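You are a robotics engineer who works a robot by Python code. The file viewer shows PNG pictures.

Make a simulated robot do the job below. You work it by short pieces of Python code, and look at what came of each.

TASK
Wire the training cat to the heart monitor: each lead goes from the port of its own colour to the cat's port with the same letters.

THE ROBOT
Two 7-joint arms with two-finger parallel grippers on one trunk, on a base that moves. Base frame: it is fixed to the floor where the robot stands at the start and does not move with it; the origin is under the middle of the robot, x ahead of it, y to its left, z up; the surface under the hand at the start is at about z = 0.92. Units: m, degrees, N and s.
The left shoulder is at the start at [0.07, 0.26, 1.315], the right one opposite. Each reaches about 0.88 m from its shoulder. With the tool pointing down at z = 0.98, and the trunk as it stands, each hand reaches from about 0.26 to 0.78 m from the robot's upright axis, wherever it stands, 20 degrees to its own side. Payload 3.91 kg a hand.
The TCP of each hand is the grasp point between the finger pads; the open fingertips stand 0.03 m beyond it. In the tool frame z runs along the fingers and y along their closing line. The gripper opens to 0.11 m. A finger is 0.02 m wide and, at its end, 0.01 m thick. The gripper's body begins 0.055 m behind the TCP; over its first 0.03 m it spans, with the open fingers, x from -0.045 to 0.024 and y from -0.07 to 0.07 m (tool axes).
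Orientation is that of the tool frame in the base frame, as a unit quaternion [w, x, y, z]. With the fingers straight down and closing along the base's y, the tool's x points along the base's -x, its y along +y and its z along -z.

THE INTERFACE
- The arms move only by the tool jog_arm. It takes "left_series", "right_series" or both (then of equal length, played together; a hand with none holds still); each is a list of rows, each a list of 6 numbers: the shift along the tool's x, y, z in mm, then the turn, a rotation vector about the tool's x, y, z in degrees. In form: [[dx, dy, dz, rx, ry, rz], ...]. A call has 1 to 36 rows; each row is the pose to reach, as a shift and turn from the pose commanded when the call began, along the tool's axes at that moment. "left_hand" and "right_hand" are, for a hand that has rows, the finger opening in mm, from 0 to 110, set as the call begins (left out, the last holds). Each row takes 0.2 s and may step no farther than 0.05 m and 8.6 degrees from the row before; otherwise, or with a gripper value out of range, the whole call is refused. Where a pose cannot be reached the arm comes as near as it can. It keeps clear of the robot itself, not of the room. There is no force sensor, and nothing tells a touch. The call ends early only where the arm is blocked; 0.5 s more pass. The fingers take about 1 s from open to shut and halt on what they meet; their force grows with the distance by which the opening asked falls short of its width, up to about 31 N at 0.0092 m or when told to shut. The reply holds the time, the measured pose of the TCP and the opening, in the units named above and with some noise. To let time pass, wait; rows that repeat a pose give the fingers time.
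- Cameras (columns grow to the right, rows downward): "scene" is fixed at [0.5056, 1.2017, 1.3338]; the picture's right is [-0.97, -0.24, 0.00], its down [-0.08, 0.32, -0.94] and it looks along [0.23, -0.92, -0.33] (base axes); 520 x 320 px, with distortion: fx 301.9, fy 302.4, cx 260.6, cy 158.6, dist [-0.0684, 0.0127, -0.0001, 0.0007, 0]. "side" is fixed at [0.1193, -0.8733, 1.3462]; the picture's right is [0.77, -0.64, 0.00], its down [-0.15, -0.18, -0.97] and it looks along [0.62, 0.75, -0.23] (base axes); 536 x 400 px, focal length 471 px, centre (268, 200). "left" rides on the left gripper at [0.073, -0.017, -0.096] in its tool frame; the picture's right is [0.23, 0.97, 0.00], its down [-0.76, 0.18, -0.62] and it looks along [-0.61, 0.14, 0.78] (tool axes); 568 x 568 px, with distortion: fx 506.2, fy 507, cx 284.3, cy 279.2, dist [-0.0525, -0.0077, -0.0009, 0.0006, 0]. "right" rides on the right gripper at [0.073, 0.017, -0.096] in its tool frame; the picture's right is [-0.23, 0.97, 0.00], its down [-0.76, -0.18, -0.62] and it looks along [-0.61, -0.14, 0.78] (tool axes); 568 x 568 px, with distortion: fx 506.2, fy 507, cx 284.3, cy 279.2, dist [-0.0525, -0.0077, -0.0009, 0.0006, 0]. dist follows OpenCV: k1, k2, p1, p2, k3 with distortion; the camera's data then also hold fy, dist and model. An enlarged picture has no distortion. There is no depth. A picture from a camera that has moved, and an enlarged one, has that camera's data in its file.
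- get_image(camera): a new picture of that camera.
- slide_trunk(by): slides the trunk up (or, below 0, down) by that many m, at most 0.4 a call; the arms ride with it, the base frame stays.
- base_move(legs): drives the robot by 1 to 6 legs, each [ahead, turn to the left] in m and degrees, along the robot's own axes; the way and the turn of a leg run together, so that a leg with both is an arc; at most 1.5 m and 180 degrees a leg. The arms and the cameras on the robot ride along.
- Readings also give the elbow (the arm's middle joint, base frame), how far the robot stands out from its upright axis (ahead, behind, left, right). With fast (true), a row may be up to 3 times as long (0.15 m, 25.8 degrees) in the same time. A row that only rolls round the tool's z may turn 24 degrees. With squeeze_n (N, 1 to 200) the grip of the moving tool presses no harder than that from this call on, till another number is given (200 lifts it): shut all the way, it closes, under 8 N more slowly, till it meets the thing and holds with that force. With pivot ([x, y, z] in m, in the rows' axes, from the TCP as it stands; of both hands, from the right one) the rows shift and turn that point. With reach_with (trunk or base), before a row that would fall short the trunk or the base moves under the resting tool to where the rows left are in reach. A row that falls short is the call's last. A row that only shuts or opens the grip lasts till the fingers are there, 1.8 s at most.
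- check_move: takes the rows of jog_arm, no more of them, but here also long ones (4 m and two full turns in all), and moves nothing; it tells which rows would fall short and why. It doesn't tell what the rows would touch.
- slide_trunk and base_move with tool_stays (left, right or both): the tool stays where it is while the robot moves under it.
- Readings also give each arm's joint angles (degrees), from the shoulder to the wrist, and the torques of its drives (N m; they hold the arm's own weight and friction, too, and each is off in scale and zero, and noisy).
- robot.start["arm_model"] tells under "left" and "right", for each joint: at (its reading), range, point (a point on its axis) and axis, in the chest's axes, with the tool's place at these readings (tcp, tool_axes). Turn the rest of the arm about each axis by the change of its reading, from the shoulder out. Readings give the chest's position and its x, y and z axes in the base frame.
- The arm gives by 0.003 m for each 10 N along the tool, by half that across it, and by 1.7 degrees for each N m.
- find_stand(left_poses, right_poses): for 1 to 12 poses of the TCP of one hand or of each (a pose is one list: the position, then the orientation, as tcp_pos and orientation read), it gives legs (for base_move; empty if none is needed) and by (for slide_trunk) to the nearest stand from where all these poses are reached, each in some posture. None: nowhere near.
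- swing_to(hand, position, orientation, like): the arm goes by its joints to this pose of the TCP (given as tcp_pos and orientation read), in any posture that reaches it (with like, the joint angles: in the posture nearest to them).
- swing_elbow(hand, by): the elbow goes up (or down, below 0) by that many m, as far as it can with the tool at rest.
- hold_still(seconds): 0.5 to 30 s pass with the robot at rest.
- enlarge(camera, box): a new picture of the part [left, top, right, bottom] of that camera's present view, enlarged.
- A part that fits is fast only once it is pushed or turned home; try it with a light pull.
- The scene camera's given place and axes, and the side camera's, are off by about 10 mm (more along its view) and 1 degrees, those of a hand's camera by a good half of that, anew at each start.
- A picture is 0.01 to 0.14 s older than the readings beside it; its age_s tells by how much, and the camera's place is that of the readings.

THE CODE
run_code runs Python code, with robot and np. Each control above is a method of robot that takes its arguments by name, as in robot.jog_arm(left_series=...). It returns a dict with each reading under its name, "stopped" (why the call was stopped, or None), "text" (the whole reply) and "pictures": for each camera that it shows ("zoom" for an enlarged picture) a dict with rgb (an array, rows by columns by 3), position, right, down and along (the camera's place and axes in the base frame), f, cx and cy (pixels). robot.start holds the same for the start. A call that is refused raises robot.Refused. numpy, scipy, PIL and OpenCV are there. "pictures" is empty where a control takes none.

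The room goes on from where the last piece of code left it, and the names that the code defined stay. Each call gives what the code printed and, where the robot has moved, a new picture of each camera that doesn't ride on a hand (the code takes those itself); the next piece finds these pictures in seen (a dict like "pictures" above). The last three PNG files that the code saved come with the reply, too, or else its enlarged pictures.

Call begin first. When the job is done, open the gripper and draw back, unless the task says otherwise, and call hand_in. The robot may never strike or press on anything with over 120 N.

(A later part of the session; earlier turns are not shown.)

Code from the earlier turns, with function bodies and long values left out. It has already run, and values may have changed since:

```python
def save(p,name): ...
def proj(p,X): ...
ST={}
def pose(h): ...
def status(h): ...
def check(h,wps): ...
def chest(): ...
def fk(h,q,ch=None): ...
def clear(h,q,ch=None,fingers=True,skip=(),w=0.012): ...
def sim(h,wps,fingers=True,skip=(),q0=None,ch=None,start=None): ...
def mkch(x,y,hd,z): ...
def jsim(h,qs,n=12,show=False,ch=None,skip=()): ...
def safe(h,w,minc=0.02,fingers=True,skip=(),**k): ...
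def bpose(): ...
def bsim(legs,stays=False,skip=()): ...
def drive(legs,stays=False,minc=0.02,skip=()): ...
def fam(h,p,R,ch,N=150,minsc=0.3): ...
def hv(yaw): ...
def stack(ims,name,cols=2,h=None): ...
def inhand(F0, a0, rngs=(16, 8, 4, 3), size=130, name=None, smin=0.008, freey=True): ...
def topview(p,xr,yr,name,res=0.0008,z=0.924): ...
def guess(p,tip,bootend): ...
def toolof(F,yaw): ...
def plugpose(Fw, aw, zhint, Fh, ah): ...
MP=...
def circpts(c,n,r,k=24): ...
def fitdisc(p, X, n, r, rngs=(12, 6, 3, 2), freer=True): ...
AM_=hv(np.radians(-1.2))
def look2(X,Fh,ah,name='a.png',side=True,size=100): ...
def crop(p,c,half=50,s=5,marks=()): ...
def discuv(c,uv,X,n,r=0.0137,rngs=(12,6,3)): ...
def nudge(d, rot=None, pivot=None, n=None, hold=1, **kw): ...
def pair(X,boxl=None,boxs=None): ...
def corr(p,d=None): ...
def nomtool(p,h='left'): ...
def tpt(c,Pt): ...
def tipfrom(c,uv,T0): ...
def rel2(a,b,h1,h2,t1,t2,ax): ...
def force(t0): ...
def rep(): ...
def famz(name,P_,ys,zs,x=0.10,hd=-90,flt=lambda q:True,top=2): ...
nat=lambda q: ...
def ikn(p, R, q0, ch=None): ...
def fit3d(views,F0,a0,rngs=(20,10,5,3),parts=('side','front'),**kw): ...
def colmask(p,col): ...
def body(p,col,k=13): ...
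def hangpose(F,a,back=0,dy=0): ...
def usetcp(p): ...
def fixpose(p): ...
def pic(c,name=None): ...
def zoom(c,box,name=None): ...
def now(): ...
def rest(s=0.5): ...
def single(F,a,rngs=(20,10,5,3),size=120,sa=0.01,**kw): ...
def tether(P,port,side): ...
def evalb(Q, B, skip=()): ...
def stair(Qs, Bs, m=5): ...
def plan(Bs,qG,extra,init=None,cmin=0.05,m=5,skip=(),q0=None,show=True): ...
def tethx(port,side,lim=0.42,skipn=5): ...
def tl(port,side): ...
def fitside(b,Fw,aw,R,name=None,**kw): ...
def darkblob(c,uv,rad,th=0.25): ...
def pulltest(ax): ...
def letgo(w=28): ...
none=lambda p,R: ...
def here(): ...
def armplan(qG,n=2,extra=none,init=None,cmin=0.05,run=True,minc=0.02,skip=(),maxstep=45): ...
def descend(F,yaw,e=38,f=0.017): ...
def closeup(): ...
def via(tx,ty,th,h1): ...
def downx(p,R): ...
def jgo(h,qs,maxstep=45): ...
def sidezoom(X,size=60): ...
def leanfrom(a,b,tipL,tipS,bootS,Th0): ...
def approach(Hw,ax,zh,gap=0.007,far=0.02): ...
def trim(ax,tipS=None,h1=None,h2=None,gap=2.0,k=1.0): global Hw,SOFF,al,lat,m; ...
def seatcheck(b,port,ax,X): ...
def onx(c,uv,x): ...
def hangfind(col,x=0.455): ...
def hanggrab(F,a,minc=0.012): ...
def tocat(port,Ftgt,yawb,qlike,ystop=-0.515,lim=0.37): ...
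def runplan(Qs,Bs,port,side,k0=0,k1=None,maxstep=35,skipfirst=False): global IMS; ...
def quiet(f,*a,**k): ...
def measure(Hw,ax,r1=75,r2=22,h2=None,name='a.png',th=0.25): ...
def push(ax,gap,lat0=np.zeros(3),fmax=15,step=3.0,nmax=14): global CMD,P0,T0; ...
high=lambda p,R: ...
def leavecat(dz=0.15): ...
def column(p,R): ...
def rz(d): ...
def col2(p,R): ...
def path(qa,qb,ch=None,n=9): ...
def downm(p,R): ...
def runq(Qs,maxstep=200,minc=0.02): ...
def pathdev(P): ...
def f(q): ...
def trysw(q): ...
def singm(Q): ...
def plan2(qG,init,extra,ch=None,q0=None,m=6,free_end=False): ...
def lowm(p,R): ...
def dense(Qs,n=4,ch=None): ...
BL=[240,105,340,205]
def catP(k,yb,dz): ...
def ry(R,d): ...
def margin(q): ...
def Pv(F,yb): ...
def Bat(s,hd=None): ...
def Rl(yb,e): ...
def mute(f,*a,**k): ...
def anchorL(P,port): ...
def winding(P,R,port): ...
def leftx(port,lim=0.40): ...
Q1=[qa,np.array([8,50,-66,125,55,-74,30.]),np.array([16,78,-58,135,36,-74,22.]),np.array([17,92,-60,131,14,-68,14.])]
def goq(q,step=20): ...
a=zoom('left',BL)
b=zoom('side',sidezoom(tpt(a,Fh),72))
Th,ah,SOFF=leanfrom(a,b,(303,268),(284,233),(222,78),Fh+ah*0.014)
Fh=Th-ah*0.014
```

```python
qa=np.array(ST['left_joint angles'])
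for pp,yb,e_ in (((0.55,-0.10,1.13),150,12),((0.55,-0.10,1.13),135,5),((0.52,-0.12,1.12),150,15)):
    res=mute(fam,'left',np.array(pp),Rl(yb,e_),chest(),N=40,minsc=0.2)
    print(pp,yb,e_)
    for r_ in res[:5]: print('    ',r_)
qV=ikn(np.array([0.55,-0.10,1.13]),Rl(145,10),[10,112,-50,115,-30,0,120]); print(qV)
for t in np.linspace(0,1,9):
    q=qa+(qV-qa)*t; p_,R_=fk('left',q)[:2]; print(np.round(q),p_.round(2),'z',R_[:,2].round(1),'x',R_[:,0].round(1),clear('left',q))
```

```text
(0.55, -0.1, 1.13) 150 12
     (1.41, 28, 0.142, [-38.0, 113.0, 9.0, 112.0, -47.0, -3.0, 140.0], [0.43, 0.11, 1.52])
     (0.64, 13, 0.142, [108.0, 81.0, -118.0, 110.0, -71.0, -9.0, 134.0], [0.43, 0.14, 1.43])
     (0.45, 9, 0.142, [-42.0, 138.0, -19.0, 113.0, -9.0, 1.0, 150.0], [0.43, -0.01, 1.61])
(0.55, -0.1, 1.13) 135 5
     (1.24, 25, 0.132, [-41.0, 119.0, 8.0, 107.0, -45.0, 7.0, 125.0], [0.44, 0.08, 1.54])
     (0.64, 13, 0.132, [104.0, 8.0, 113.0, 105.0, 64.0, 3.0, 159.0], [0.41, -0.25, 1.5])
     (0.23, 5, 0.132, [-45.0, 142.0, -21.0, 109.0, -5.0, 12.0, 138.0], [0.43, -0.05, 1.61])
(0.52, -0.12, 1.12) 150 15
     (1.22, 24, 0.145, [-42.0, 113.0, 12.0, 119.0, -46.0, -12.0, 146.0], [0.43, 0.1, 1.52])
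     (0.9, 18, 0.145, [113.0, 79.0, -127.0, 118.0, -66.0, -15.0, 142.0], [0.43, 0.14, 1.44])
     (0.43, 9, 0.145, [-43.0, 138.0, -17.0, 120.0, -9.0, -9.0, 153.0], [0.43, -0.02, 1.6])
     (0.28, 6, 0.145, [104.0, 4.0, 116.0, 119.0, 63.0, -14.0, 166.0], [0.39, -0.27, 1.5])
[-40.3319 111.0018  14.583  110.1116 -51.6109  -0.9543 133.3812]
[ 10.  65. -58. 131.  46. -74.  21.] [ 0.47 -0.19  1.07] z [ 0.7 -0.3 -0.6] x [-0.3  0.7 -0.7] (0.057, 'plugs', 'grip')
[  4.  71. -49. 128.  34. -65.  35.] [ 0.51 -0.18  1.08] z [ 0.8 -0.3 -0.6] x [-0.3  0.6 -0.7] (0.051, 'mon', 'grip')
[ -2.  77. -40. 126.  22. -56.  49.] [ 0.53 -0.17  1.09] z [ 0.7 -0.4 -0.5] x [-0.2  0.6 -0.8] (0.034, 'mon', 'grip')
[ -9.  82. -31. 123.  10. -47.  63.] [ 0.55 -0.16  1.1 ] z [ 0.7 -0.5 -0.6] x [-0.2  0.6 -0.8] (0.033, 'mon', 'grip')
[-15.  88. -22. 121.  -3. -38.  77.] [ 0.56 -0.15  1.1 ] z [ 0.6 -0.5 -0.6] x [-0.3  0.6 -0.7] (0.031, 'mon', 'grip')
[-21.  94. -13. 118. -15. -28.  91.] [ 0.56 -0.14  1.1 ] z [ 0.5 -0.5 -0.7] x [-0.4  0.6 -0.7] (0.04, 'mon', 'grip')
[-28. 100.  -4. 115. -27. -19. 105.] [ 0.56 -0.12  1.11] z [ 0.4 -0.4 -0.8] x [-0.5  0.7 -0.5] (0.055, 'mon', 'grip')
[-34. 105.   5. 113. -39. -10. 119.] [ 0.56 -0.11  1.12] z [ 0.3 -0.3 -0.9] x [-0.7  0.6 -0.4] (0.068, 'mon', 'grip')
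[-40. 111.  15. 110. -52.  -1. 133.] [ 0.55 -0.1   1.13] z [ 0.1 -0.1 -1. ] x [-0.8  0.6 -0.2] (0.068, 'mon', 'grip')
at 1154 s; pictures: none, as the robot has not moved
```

```python
for pp,yb,e_ in (((0.57,-0.05,1.12),145,28),((0.56,-0.03,1.10),150,28),((0.58,-0.06,1.12),135,25)):
    qV=ikn(np.array(pp),Rl(yb,e_),[15,100,-45,115,-35,-15,110]); print(pp,yb,e_,qV.round(),clear('left',qV),tether(np.array([pp]),'LA','L'))
qV=ikn(np.array((0.57,-0.05,1.12)),Rl(145,28),[15,100,-45,115,-35,-15,110])
for t in np.linspace(0,1,9):
    q=qa+(qV-qa)*t; p_,R_=fk('left',q)[:2]; print(np.round(q),p_.round(2),'z',R_[:,2].round(1),'x',R_[:,0].round(1),clear('left',q))
W=dense([qa,qV],8); sim('left',W); check('left',W)
```

```text
(0.57, -0.05, 1.12) 145 28 [ 16. 100. -43. 115. -37. -16. 116.] (0.105, 'jaw', 'grip') [0.252]
(0.56, -0.03, 1.1) 150 28 [ 15. 101. -49. 116. -31. -19. 120.] (0.094, 'jaw', 'grip') [0.2642]
(0.58, -0.06, 1.12) 135 25 [ 16.  96. -37. 109. -45.  -8. 105.] (0.1, 'jaw', 'grip') [0.2434]
[ 10.  65. -58. 131.  46. -74.  21.] [ 0.47 -0.19  1.07] z [ 0.7 -0.3 -0.6] x [-0.3  0.7 -0.7] (0.057, 'plugs', 'grip')
[ 11.  69. -56. 129.  36. -67.  33.] [ 0.5  -0.2   1.08] z [ 0.7 -0.4 -0.6] x [-0.2  0.6 -0.7] (0.05, 'plugs', 'grip')
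[ 12.  74. -54. 127.  26. -59.  45.] [ 0.52 -0.2   1.1 ] z [ 0.7 -0.4 -0.5] x [-0.2  0.6 -0.8] (0.04, 'mon', 'grip')
[ 13.  78. -52. 125.  15. -52.  57.] [ 0.53 -0.2   1.1 ] z [ 0.7 -0.5 -0.5] x [-0.2  0.6 -0.8] (0.026, 'mon', 'grip')
[ 13.  82. -51. 123.   5. -45.  69.] [ 0.54 -0.19  1.1 ] z [ 0.6 -0.5 -0.6] x [-0.2  0.6 -0.8] (0.015, 'mon', 'grip')
[ 14.  87. -49. 121.  -6. -38.  81.] [ 0.55 -0.17  1.1 ] z [ 0.6 -0.5 -0.6] x [-0.3  0.6 -0.8] (0.024, 'mon', 'grip')
[ 15.  91. -47. 119. -16. -30.  93.] [ 0.56 -0.14  1.1 ] z [ 0.5 -0.5 -0.7] x [-0.4  0.6 -0.7] (0.04, 'mon', 'grip')
[ 15.  95. -45. 117. -27. -23. 105.] [ 0.57 -0.1   1.11] z [ 0.5 -0.4 -0.8] x [-0.6  0.6 -0.6] (0.076, 'mon', 'grip')
[ 16. 100. -43. 115. -37. -16. 116.] [ 0.57 -0.05  1.12] z [ 0.4 -0.3 -0.9] x [-0.7  0.5 -0.5] (0.105, 'jaw', 'grip')
sim: clear (0.015, 'mon', 'grip') err 0.0 margin 15 q [ 23.  99. -48. 114. -39. -16. 116.]
every row is in reach
at 1154 s; pictures: scene, side
```

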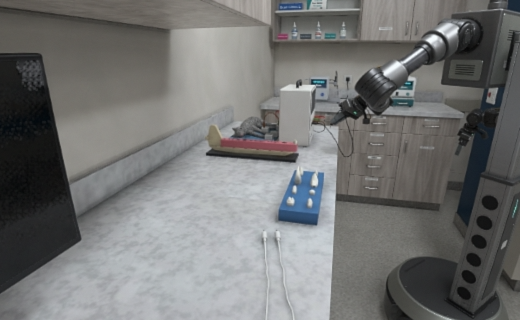

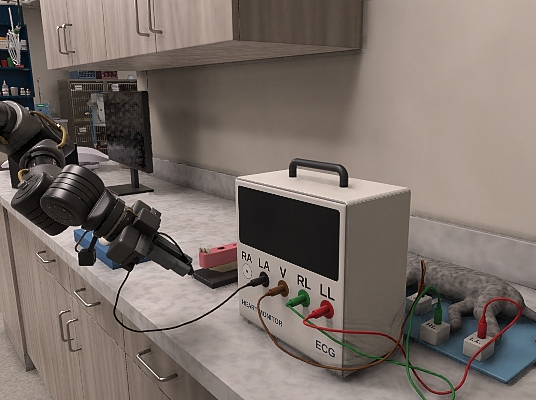

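```python
qm=np.array([9,90,-54,128,10,-52,64.]); print(fk('left',qm)[0]); c=jsim('left',[qm,qV])
ims=[]
if c>0.035:
    for q in (qm,qV):
        if not goq(q): break
        rest(1); ims+= [zoom('side',[70,150,310,330])['rgb'],zoom('scene',[270,60,390,180])['rgb']]
    stack(ims,'s.png',cols=2)
```

```text
[ 0.5339 -0.1273  1.1075]
jsim (0.051, 'mon', 'grip') self 0.214 lo [ 0.08 -0.23  1.04] hi [0.6  0.28 1.54]
left p [ 0.5337 -0.1276  1.1084] z [ 0.703 -0.374 -0.605] x [-0.218  0.697 -0.683] w 0.0114 q [13.3, 90.0, -58.1, 128.2, 9.8, -52.3, 64.1] elbow [0.3864, 0.2015, 1.3979] t 1156.9
left p [ 0.5696 -0.0504  1.1189] z [ 0.389 -0.269 -0.881] x [-0.722  0.505 -0.473] w 0.0114 q [14.6, 100.0, -42.1, 115.0, -36.3, -16.1, 116.9] elbow [0.3789, 0.207, 1.4714] t 1161.3
at 1162 s; pictures: scene, side, s.png
```

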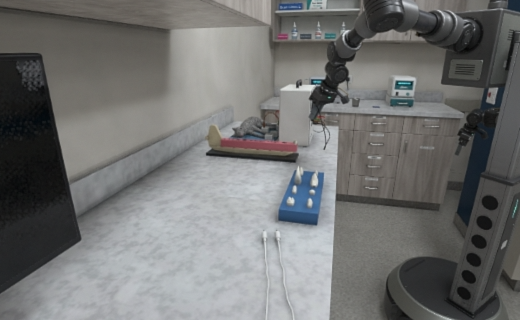

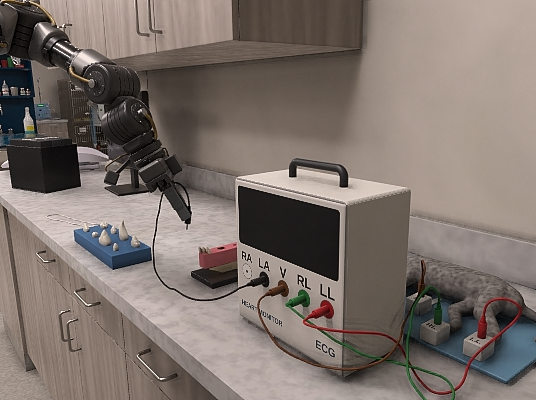

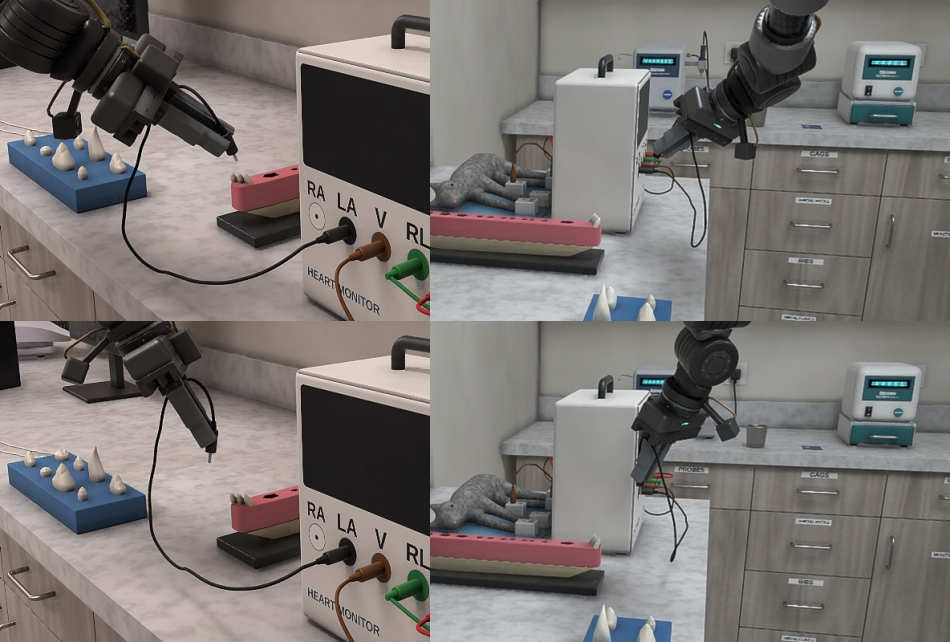

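```python
steps=[((0.57,0.0,1.15),130,38),((0.57,0.04,1.19),115,48),((0.57,0.08,1.21),105,55),((0.57,0.11,1.22),100,58)]
W=[(np.array(pp),Rl(yb,e_)) for pp,yb,e_ in steps]
for i in range(1,5):
    print(np.linalg.norm(W[i-1][0]-(MP['LA']-AM_*0.036)).round(3),end=' '); sim('left',W[:i])
check('left',W)
```

```text
0.31 sim: clear (0.116, 'jaw', 'grip') err 0.0 margin 29 q [ 20. 112. -67. 113.  -3.   1.  96.]
0.363 sim: clear (0.116, 'jaw', 'grip') err 0.0 margin 29 q [ 26. 116. -81. 104.  14.  25.  84.]
0.408 sim: clear (0.116, 'jaw', 'grip') err 0.0 margin 29 q [ 33. 114. -91.  92.  25.  45.  82.]
0.439 sim: clear (0.116, 'jaw', 'grip') err 0.0 margin 29 q [ 41. 113. -98.  83.  29.  57.  84.]
every row is in reach
at 1162 s; pictures: scene, side
```

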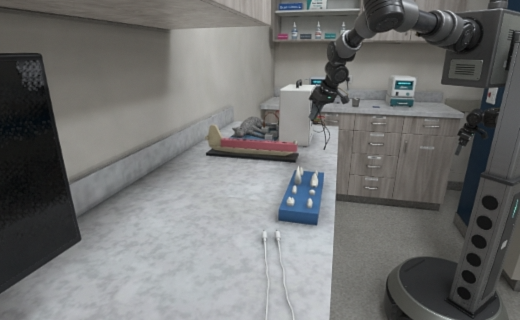

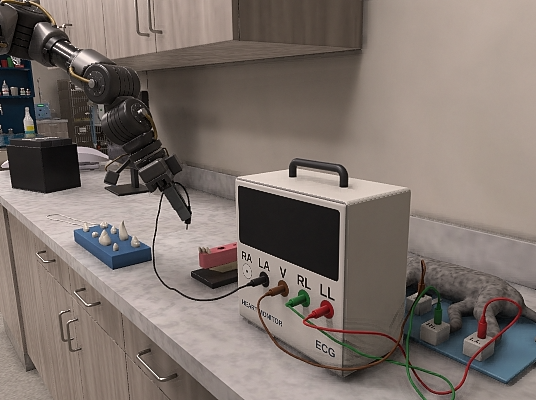

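```python
ims=[]
def look():
    a=pic('left'); X=tpt(a,Fh); s=pic('side'); u=proj(corr(s),X)[0]; sc=pic('scene'); v=proj(sc,X)[0]
    bx=[int(np.clip(u[0]-100,0,536-220)),int(np.clip(u[1]-70,0,400-180))]; by=[int(np.clip(v[0]-70,0,520-140)),int(np.clip(v[1]-50,0,320-120))]
    return [zoom('side',[bx[0],bx[1],bx[0]+220,bx[1]+180])['rgb'],zoom('scene',[by[0],by[1],by[0]+140,by[1]+120])['rgb']]
for w in W[:3]:
    if not safe('left',[w],minc=0.04,step=0.015,astep=4): break
    rest(1); ims+=look()
stack(ims,'s.png',cols=2)
```

```text
sim: clear (0.116, 'jaw', 'grip') err 0.0 margin 29 q [ 20. 112. -67. 113.  -3.   1.  96.]
left p [0.57   0.0012 1.1511] z [ 0.395 -0.469 -0.79 ] x [-0.509  0.604 -0.613] w 0.0114 q [18.7, 112.4, -66.3, 112.7, -2.6, 0.7, 96.0] elbow [0.3388, 0.223, 1.5349] t 1163.8
sim: clear (0.15, 'jaw', 'grip') err 0.0 margin 31 q [ 25. 116. -81. 104.  15.  25.  85.]
left p [0.5692 0.0419 1.1889] z [ 0.31  -0.677 -0.667] x [-0.281  0.605 -0.745] w 0.0114 q [24.6, 116.0, -80.7, 103.6, 15.6, 24.7, 84.5] elbow [0.3162, 0.237, 1.5512] t 1166.3
sim: clear (0.159, 'teeth', 'grip') err 0.0 margin 33 q [ 32. 114. -91.  91.  26.  44.  83.]
left p [0.5701 0.0805 1.2121] z [ 0.212 -0.788 -0.578] x [-0.154  0.557 -0.816] w 0.0114 q [31.0, 114.7, -89.9, 91.8, 26.0, 44.2, 83.3] elbow [0.3099, 0.2507, 1.5303] t 1168.2
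at 1169 s; pictures: scene, side, s.png
```

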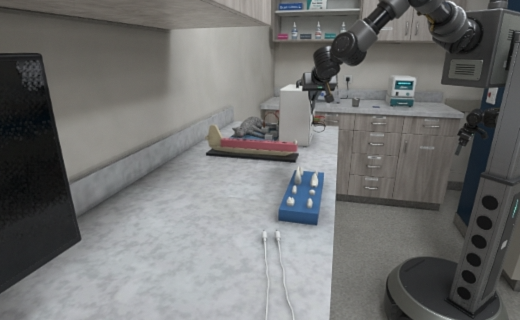

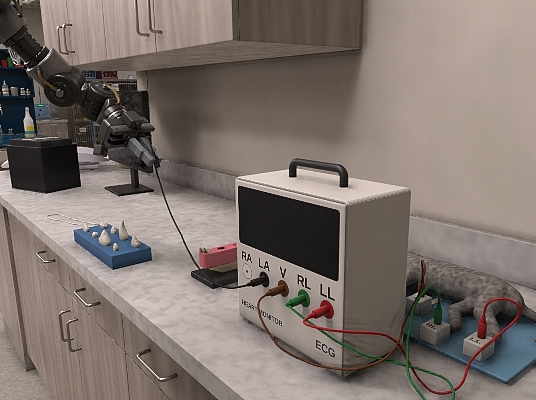

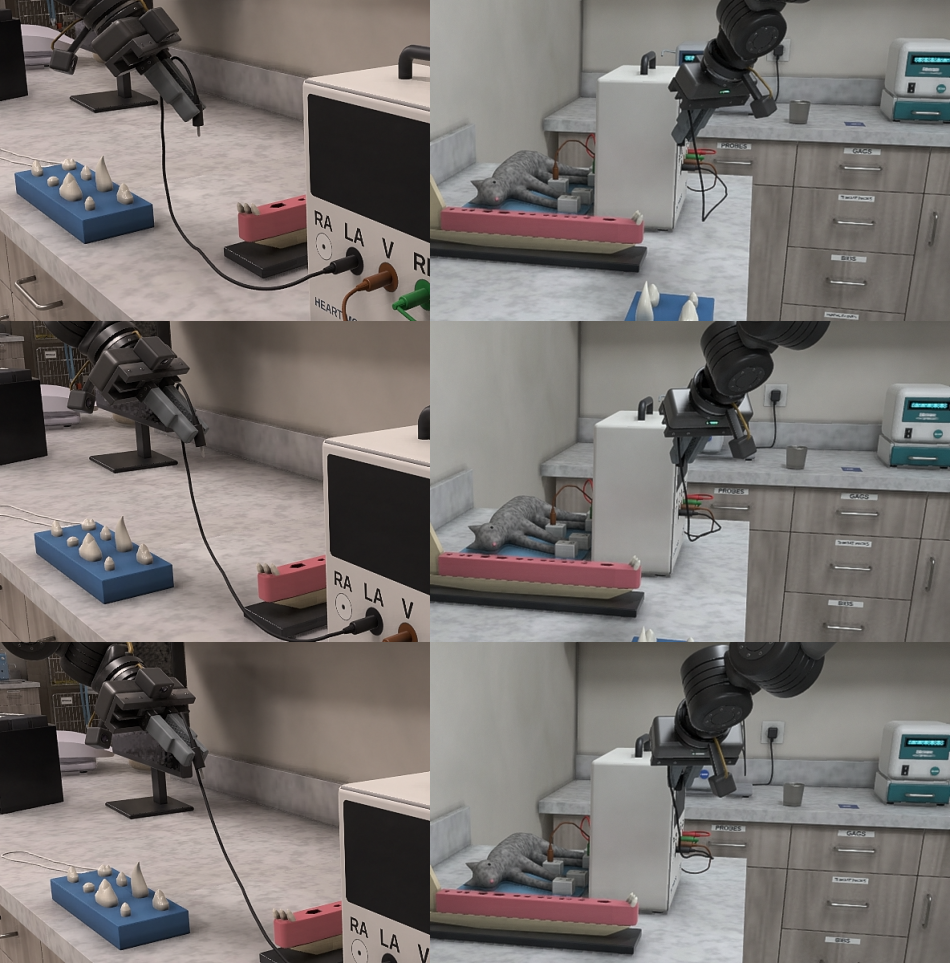

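```python
pic('left','l.png')
steps=[((0.575,0.09,1.20),105,35),((0.58,0.09,1.19),105,12)]
W=[(np.array(pp),Rl(yb,e_)) for pp,yb,e_ in steps]
ims=[]
for w in W:
    if not safe('left',[w],minc=0.04,step=0.015,astep=4): break
    rest(1); ims+=look()+[pic('left')['rgb']]
stack(ims,'s.png',cols=3)
```

```text
sim: clear (0.154, 'cab', 'wrist') err 0.0 margin 27 q [ 10. 120. -71.  95.   9.  38.  79.]
left p [0.5747 0.0896 1.1996] z [ 0.153 -0.558 -0.815] x [-0.213  0.787 -0.579] w 0.0114 q [11.7, 119.3, -71.5, 94.7, 8.1, 38.3, 78.6] elbow [0.3319, 0.2094, 1.579] t 1171.2
sim: clear (0.125, 'cab', 'wrist') err 0.0 margin 21 q [-13. 126. -51.  97.  -7.  32.  81.]
left p [0.5799 0.0893 1.1919] z [ 0.053 -0.194 -0.979] x [-0.248  0.947 -0.202] w 0.0114 q [-12.0, 126.0, -50.4, 96.9, -10.0, 31.4, 79.5] elbow [0.3724, 0.1277, 1.6166] t 1173.8
at 1175 s; pictures: scene, side, l.png, s.png
```

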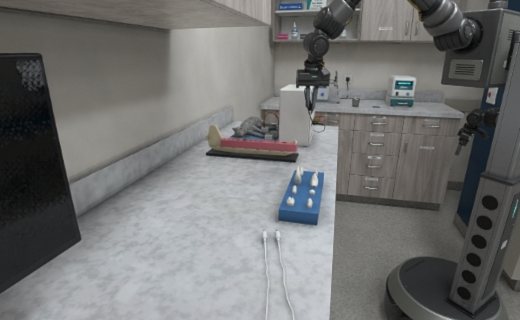

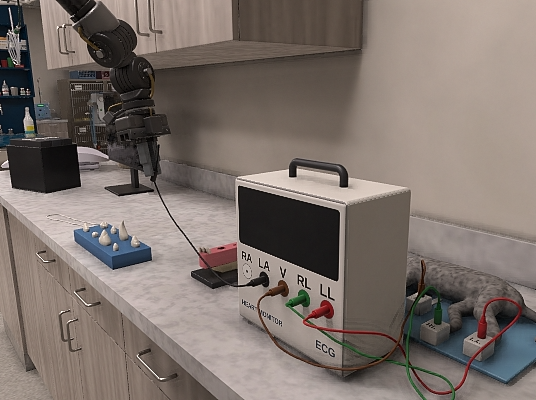

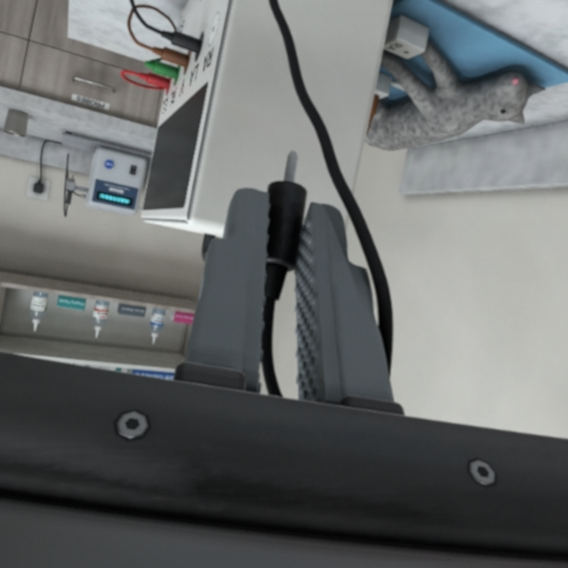

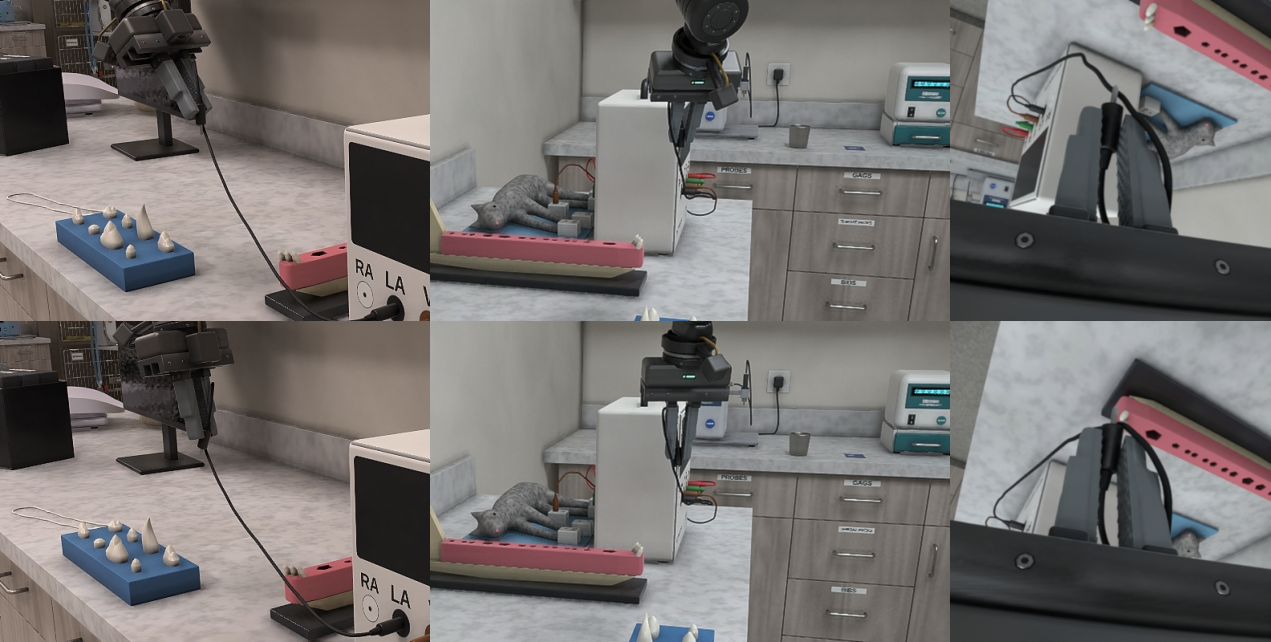

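```python
steps=[((0.57,0.08,1.21),105,52),((0.53,0.08,1.21),140,50),((0.53,0.09,1.20),140,30),((0.54,0.10,1.19),138,10)]
W=[(np.array(pp),Rl(yb,e_)) for pp,yb,e_ in steps]
for i in range(1,5): sim('left',W[:i])
ims=[]
for w in W:
    if not safe('left',[w],minc=0.04,step=0.015,astep=4): break
    rest(0.5); ims+=[pic('left')['rgb']]
stack(ims+look(),'s.png',cols=3)
```

```text
sim: clear (0.137, 'cab', 'wrist') err 0.0 margin 24 q [ 28. 115. -87.  93.  23.  43.  82.]
sim: clear (0.137, 'cab', 'wrist') err 0.0 margin 22 q [ 31. 125. -94. 120.  22.   0.  94.]
sim: clear (0.137, 'cab', 'wrist') err 0.0 margin 19 q [ 15. 128. -74. 117.   2.   6. 105.]
sim: clear (0.137, 'cab', 'wrist') err 0.0 margin 18 q [ -4. 129. -56. 109. -14.  18. 111.]
sim: clear (0.137, 'cab', 'wrist') err 0.0 margin 24 q [ 28. 115. -87.  93.  23.  43.  82.]
left p [0.571  0.0795 1.2107] z [ 0.202 -0.759 -0.619] x [-0.16   0.598 -0.785] w 0.0114 q [30.1, 115.5, -86.9, 93.0, 20.3, 43.2, 80.8] elbow [0.3074, 0.2475, 1.5377] t 1177.4
sim: clear (0.168, 'teeth', 'grip') err 0.0 margin 22 q [ 34. 125. -94. 120.  20.   1.  93.]
left p [0.5308 0.0803 1.2091] z [ 0.592 -0.492 -0.638] x [-0.49   0.409 -0.77 ] w 0.0113 q [32.8, 125.3, -94.3, 120.7, 20.9, 0.1, 93.5] elbow [0.2622, 0.2564, 1.5802] t 1180.1
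sim: clear (0.174, 'teeth', 'grip') err 0.0 margin 19 q [ 17. 128. -75. 117.   0.   6. 105.]
left p [0.5287 0.09   1.1996] z [ 0.384 -0.318 -0.867] x [-0.665  0.556 -0.499] w 0.0115 q [17.4, 127.8, -74.4, 117.8, -0.6, 5.6, 104.9] elbow [0.2912, 0.208, 1.622] t 1182.4
sim: clear (0.157, 'teeth', 'grip') err 0.0 margin 19 q [ -2. 128. -56. 109. -17.  18. 110.]
left p [0.5417 0.0997 1.1908] z [ 0.13  -0.118 -0.984] x [-0.733  0.657 -0.175] w 0.0115 q [-0.4, 127.3, -55.3, 108.7, -18.4, 18.2, 109.4] elbow [0.336, 0.1593, 1.6316] t 1184.5
at 1185 s; pictures: scene, side, s.png
```

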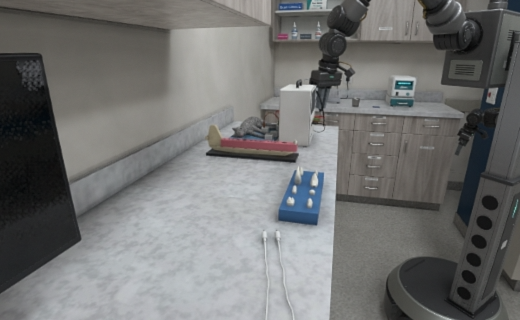

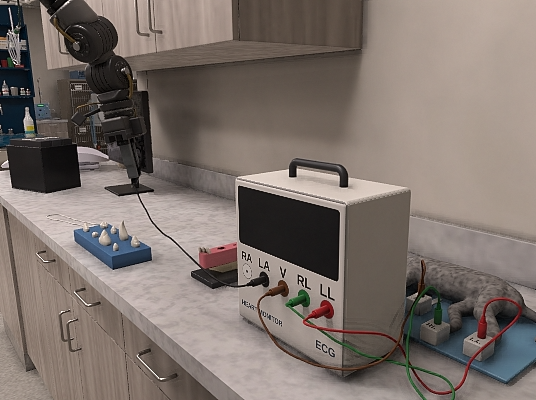

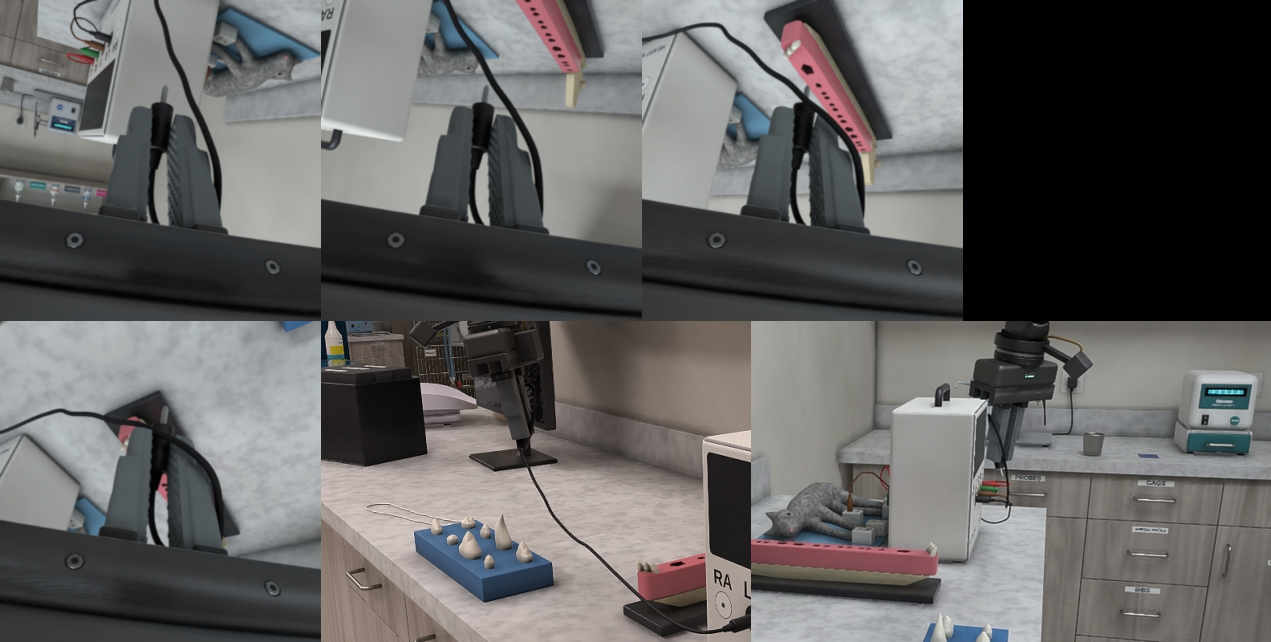

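```python
steps=[((0.53,0.08,1.21),135,48),((0.53,0.08,1.21),100,50),((0.51,0.08,1.21),65,48),((0.51,0.09,1.20),62,30),((0.52,0.10,1.19),65,8)]
W=[(np.array(pp),Rl(yb,e_)) for pp,yb,e_ in steps]
for i in range(1,6): sim('left',W[:i])
ims=[]
for w in W:
    if not mute(safe,'left',[w],minc=0.04,step=0.015,astep=4): print('stop'); break
    rest(0.5); ims+=[pic('left')['rgb']]
status('left')
stack(ims+look()[:1],'s.png',cols=3)
```

```text
sim: clear (0.167, 'teeth', 'grip') err 0.0 margin 20 q [ 31. 126. -92. 118.  19.   7.  92.]
sim: clear (0.167, 'teeth', 'grip') err 0.0 margin 20 q [ 27. 119. -89.  99.  22.  44.  76.]
sim: clear (0.141, 'cab', 'wrist') err 0.0 margin 20 q [  2. 116. -70.  87.  21.  70.  55.]
sim: clear (0.14, 'cab', 'wrist') err 0.0 margin 20 q [-14. 126. -65.  95.  17.  54.  46.]
sim: clear (0.14, 'cab', 'wrist') err 0.0 margin 11 q [-24. 136. -60. 106.   9.  31.  46.]
left p [0.5191 0.1019 1.1879] z [-0.058 -0.124 -0.991] x [ 0.421  0.897 -0.137] w 0.0115 q [-22.1, 134.7, -59.2, 105.8, 5.2, 30.6, 44.7] elbow [0.3781, 0.0748, 1.6433] t 1198.0
at 1198 s; pictures: scene, side, s.png
```

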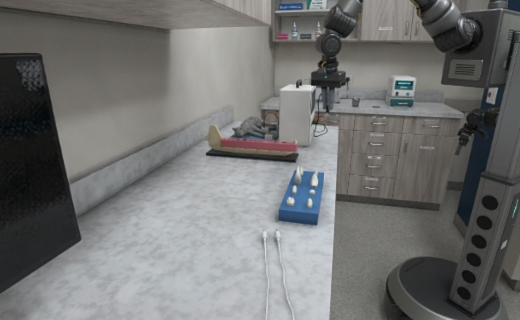

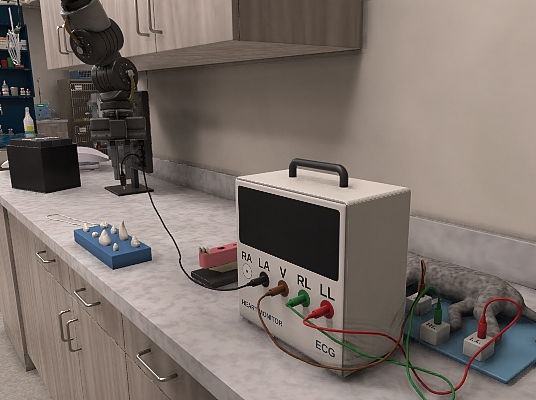

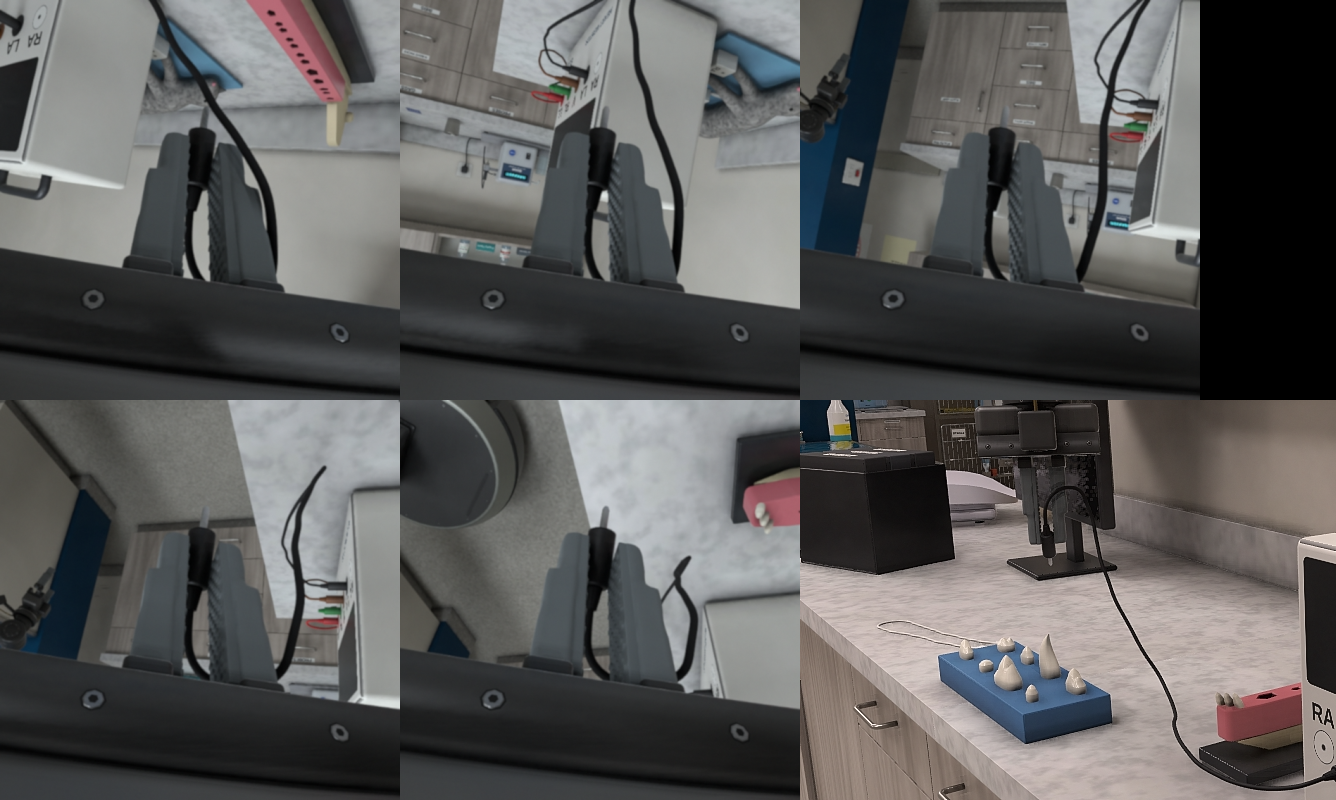

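```python
qa=np.array(ST['left_joint angles']); b0=np.array(bpose()); d=hv(np.radians(b0[2]))[:2]
for s_ in (0,0.1,0.2,0.26,0.3,0.34,0.38):
    ch=mkch(*Bat(s_)); p_=fk('left',qa,ch)[0]; print(s_,p_.round(3),clear('left',qa,ch),tether(p_[None],'LA','L').round(2))
chF=mkch(*Bat(0.38))
for pp,yb,e_ in (((0.80,-0.12,1.15),45,10),((0.825,-0.17,1.14),40,14)):
    qF=ikn(np.array(pp),Rl(yb,e_),[-10,120,-50,95,-35,28,5],chF); print(qF.round(),clear('left',qF,chF))
```

```text
0 [0.517 0.1   1.188] (0.157, 'teeth', 'grip') [0.42]
0.1 [0.586 0.028 1.188] (0.099, 'cab', 'wrist') [0.35]
0.2 [ 0.656 -0.044  1.188] (0.036, 'cab', 'wrist') [0.3]
0.26 [ 0.697 -0.088  1.188] (0.029, 'cab', 'wrist') [0.29]
0.3 [ 0.725 -0.117  1.188] (0.046, 'cab', 'fore') [0.3]
0.34 [ 0.752 -0.145  1.188] (0.037, 'mon', 'grip') [0.31]
0.38 [ 0.78  -0.174  1.188] (0.022, 'mon', 'grip') [0.33]
[ -4. 117. -54.  91. -31.  36.   4.] (0.05, 'cab', 'fore')
[-18. 115. -36.  85. -35.  41.   1.] (0.048, 'mon', 'grip')
at 1198 s; pictures: none, as the robot has not moved
```

```python
print(mute(safe,'left',[(np.array([0.515,0.09,1.155]),Rl(55,10))],minc=0.04,step=0.015,astep=4)); status('left')
ims=[]
for leg in (0.17,0.12):
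    if not drive([[leg,0]],minc=0.028): break
    rest(1); ims+=look()+[pic('left')['rgb']]
stack(ims,'s.png',cols=3)
```

```text
True
left p [0.5164 0.09   1.1542] z [-0.1   -0.14  -0.985] x [ 0.563  0.808 -0.172] w 0.0115 q [-28.0, 131.9, -55.3, 104.5, 7.0, 29.7, 36.6] elbow [0.3992, 0.0695, 1.615] t 1199.1
legs [[0.17, 0.0]]
bsim (0.054, 'cab', 'fore', 'L', -46) end [ -0.023  -0.301 -46.2  ] err 0 q [-28. 132. -55. 104.   7.  30.  37.]
base [ -0.0204  -0.3015 -46.5   ] [-0.0205, -0.2984, 1.4202]
left p [ 0.6344 -0.0362  1.1547] z [-0.1   -0.14  -0.985] x [ 0.567  0.806 -0.172] w 0.0115 q [-28.0, 131.9, -55.3, 104.6, 7.0, 29.7, 36.7] elbow [0.5169, -0.0564, 1.6194] t 1201.4
legs [[0.12, 0.0]]
bsim (0.032, 'cab', 'fore', 'L', -46) end [  0.062  -0.389 -46.5  ] err 0 q [-28. 132. -55. 105.   7.  30.  37.]
base [  0.0604  -0.3853 -46.5   ] [0.0634, -0.3883, 1.4207]
left p [ 0.7189 -0.1266  1.1538] z [-0.104 -0.137 -0.985] x [ 0.57   0.803 -0.172] w 0.0115 q [-28.0, 131.9, -55.3, 104.6, 7.0, 29.7, 36.7] elbow [0.6029, -0.1429, 1.6187] t 1204.4
at 1206 s; pictures: scene, side, s.png
```

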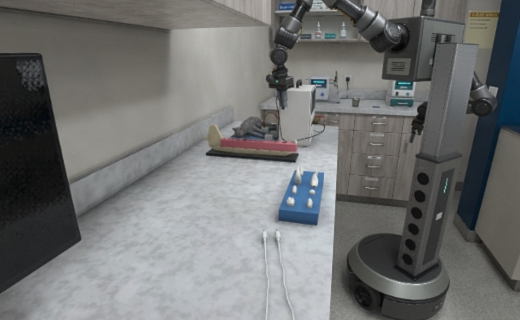

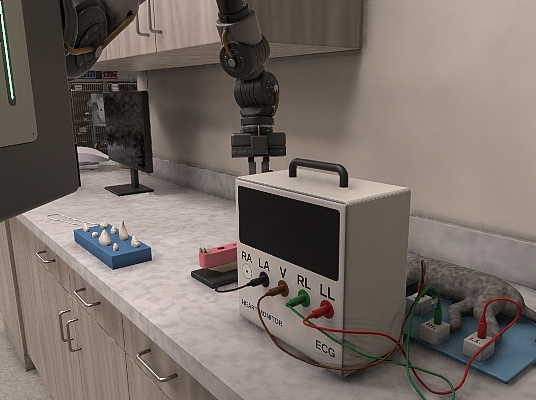

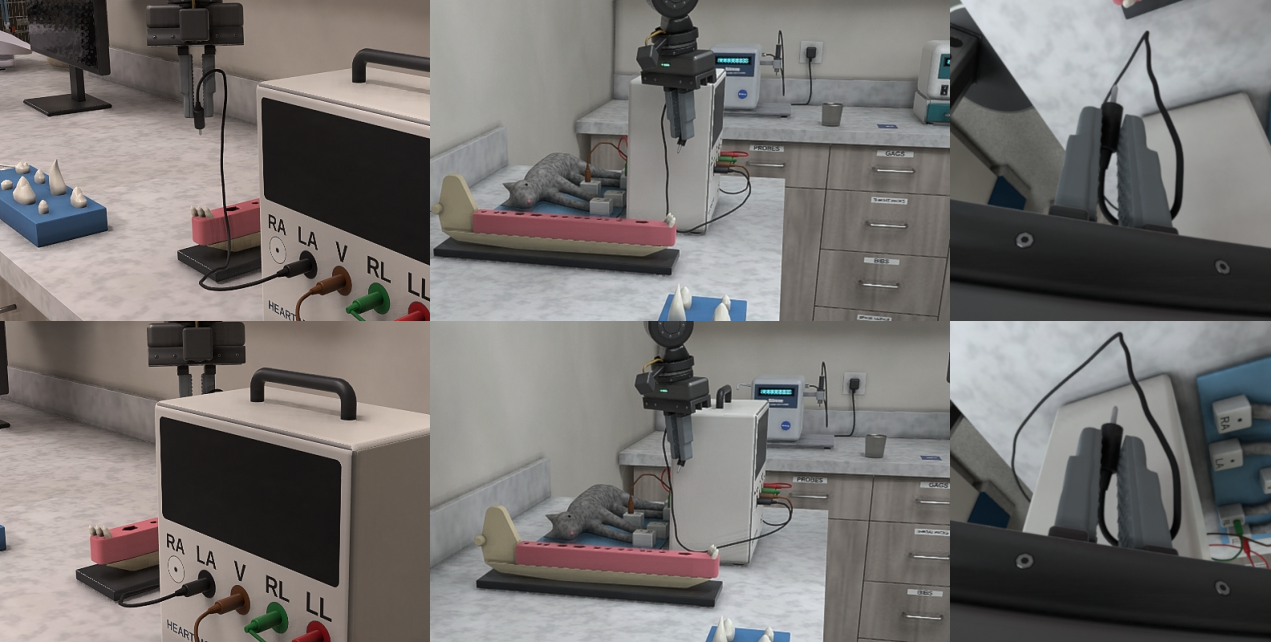

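```python
for pp,yb,e_ in (((0.80,-0.13,1.13),20,10),((0.82,-0.14,1.12),10,15),((0.82,-0.15,1.12),25,15)):
    sim('left',[(np.array([0.77,-0.12,1.14]),Rl(40,10)),(np.array(pp),Rl(yb,e_))])
print(bsim([[0.07,0]],stays=True)); print(bsim([[0.07,0],[0,-22]],stays=True))
```

```text
sim: clear (0.04, 'mon', 'grip') err 0.0 margin 16 q [-49. 131. -44.  82.  14.  43.  13.]
sim: clear (0.04, 'mon', 'grip') err 0.0 margin 8 q [-58. 130. -38.  71.  17.  53.   9.]
sim: clear (0.04, 'mon', 'grip') err 0.0 margin 12 q [-54. 127. -35.  72.  13.  53.  20.]
bsim (0.034, 'mon', 'grip', 'L', -46) end [  0.109  -0.436 -46.4  ] err 0.0 q [-23. 131. -68. 109.  11.  27.  29.]
0.034
bsim (0.034, 'mon', 'grip', 'L', -68) end [  0.109  -0.436 -68.4  ] err 0.0 q [   5.  122. -126.  102.   31.   30.   26.]
0.034
at 1206 s; pictures: none, as the robot has not moved
```

```python
print(mute(safe,'left',[(np.array([0.775,-0.12,1.14]),Rl(40,10))],minc=0.03,step=0.015,astep=4)); status('left')
for legs in ([[0.075,0]],[[0,-11]],[[0,-11]]):
    if not mute(drive,legs,stays=True,minc=0.03): print('no'); break
    status('left'); print(here(),clear('left',np.array(ST['left_joint angles'])))
stack(look()[1:]+[pic('left')['rgb']],'s.png',cols=2)
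```

```text
True
left p [ 0.7747 -0.1199  1.1396] z [-0.133 -0.112 -0.985] x [ 0.75   0.638 -0.174] w 0.0115 q [-38.0, 128.6, -47.5, 89.7, 7.6, 38.9, 26.0] elbow [0.6272, -0.1531, 1.5796] t 1207.3
left p [ 0.7736 -0.1181  1.141 ] z [-0.13  -0.114 -0.985] x [ 0.75   0.638 -0.173] w 0.0115 q [-31.1, 127.7, -60.9, 96.5, 11.5, 34.6, 19.6] elbow [0.6635, -0.1808, 1.5934] t 1209.5
[np.float64(0.1138), np.float64(-0.4391), np.float64(-46.6), 1.4209] (0.047, 'mon', 'grip')
left p [ 0.7747 -0.1178  1.1399] z [-0.13  -0.114 -0.985] x [ 0.75   0.638 -0.173] w 0.0115 q [-16.8, 121.3, -88.7, 94.7, 20.9, 34.9, 18.0] elbow [0.6844, -0.2181, 1.5847] t 1212.0
[np.float64(0.1137), np.float64(-0.4369), np.float64(-57.9), 1.4215] (0.045, 'mon', 'grip')
left p [ 0.7755 -0.12    1.1405] z [-0.133 -0.112 -0.985] x [ 0.754  0.633 -0.174] w 0.0115 q [3.6, 115.7, -123.6, 88.6, 33.8, 36.4, 20.1] elbow [0.6979, -0.2564, 1.5633] t 1214.9
[np.float64(0.1102), np.float64(-0.4409), np.float64(-68.9), 1.4215] (0.043, 'mon', 'grip')
at 1215 s; pictures: scene, side, s.png
```

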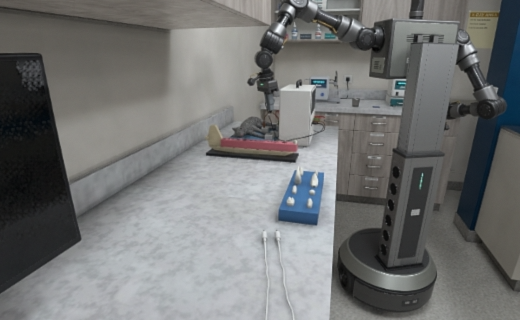

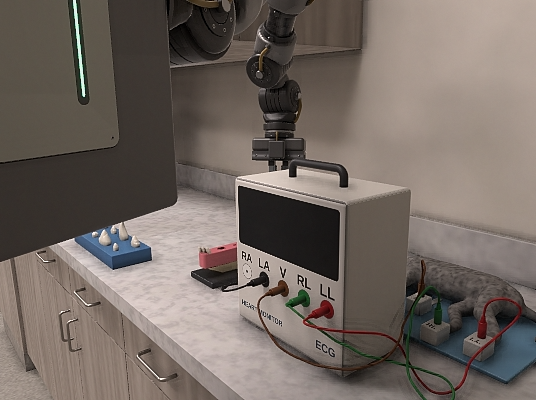

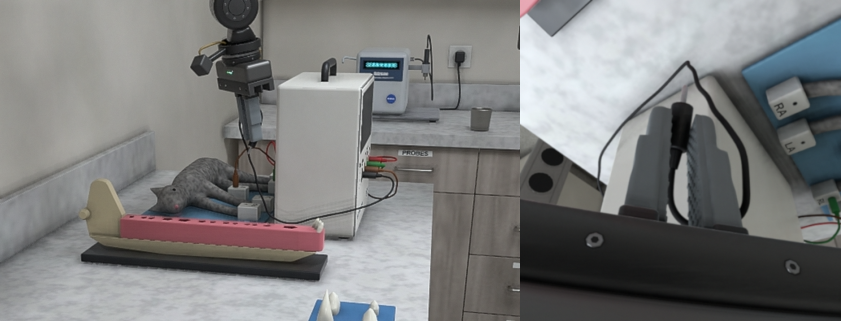

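```python
steps=[((0.81,-0.14,1.12),10,10),((0.85,-0.15,1.11),-10,8)]
W=[(np.array(pp),Rl(yb,e_)) for pp,yb,e_ in steps]
for i in range(1,3): sim('left',W[:i])
ims=[]
for w in W:
    if not mute(safe,'left',[w],minc=0.03,step=0.012,astep=4): print('stop'); break
    rest(0.5); ims+=[pic('left')['rgb'],zoom('scene',[215,75,335,175])['rgb']]
status('left')
stack(ims,'s.png',cols=2)
```

```text
sim: clear (0.043, 'mon', 'grip') err 0.0 margin 28 q [ -11.  112. -109.   83.   32.   37.   -3.]
sim: clear (0.043, 'mon', 'grip') err 0.0 margin 28 q [ -19.  110. -100.   77.   30.   38.  -19.]
left p [ 0.8493 -0.1522  1.1121] z [-0.136  0.029 -0.99 ] x [ 0.977 -0.164 -0.139] w 0.0115 q [-18.8, 110.6, -99.5, 78.0, 29.0, 37.2, -18.9] elbow [0.731, -0.3071, 1.5239] t 1219.6
at 1220 s; pictures: scene, side, s.png
```

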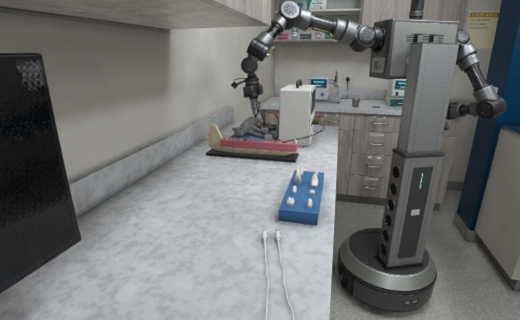

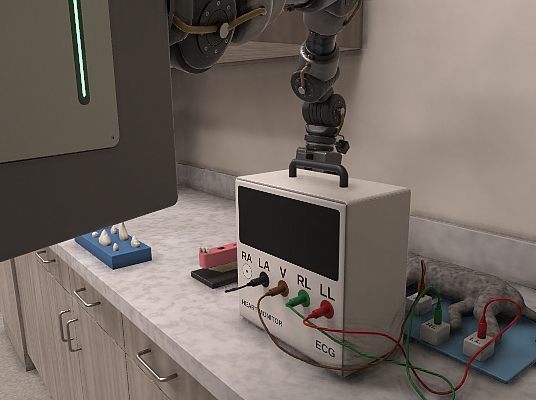

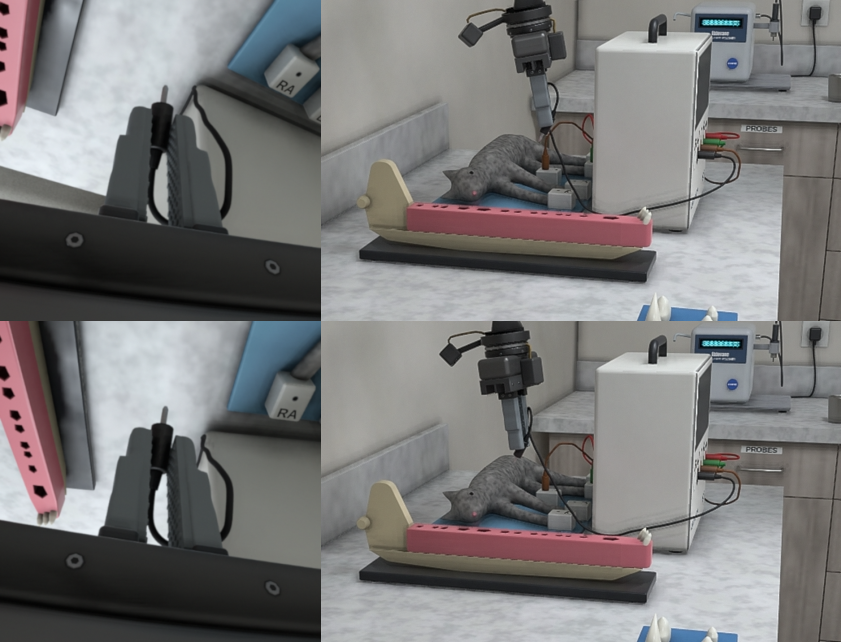

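```python
steps=[((0.85,-0.24,1.09),-5,8),((0.835,-0.31,1.075),10,12)]
W=[(np.array(pp),Rl(yb,e_)) for pp,yb,e_ in steps]
for i in range(1,3): sim('left',W[:i])
ims=[]
for w in W:
    if not mute(safe,'left',[w],minc=0.02,step=0.012,astep=4): print('stop'); break
    rest(0.5); ims+=[pic('left')['rgb'],zoom('scene',[215,75,335,175])['rgb']]
status('left')
stack(ims,'s.png',cols=2)
```

```text
sim: clear (0.061, 'mon', 'grip') err 0.0 margin 32 q [-26. 115. -79.  87.  16.  33. -15.]
sim: clear (0.05, 'mon', 'grip') err 0.0 margin 32 q [-27. 115. -67.  90.   6.  34.   1.]
left p [ 0.8369 -0.3111  1.0743] z [-0.208 -0.042 -0.977] x [ 0.962  0.17  -0.212] w 0.0115 q [-27.4, 114.7, -66.1, 90.1, 6.4, 33.9, 1.0] elbow [0.7411, -0.3481, 1.5329] t 1224.5
at 1225 s; pictures: scene, side, s.png
```

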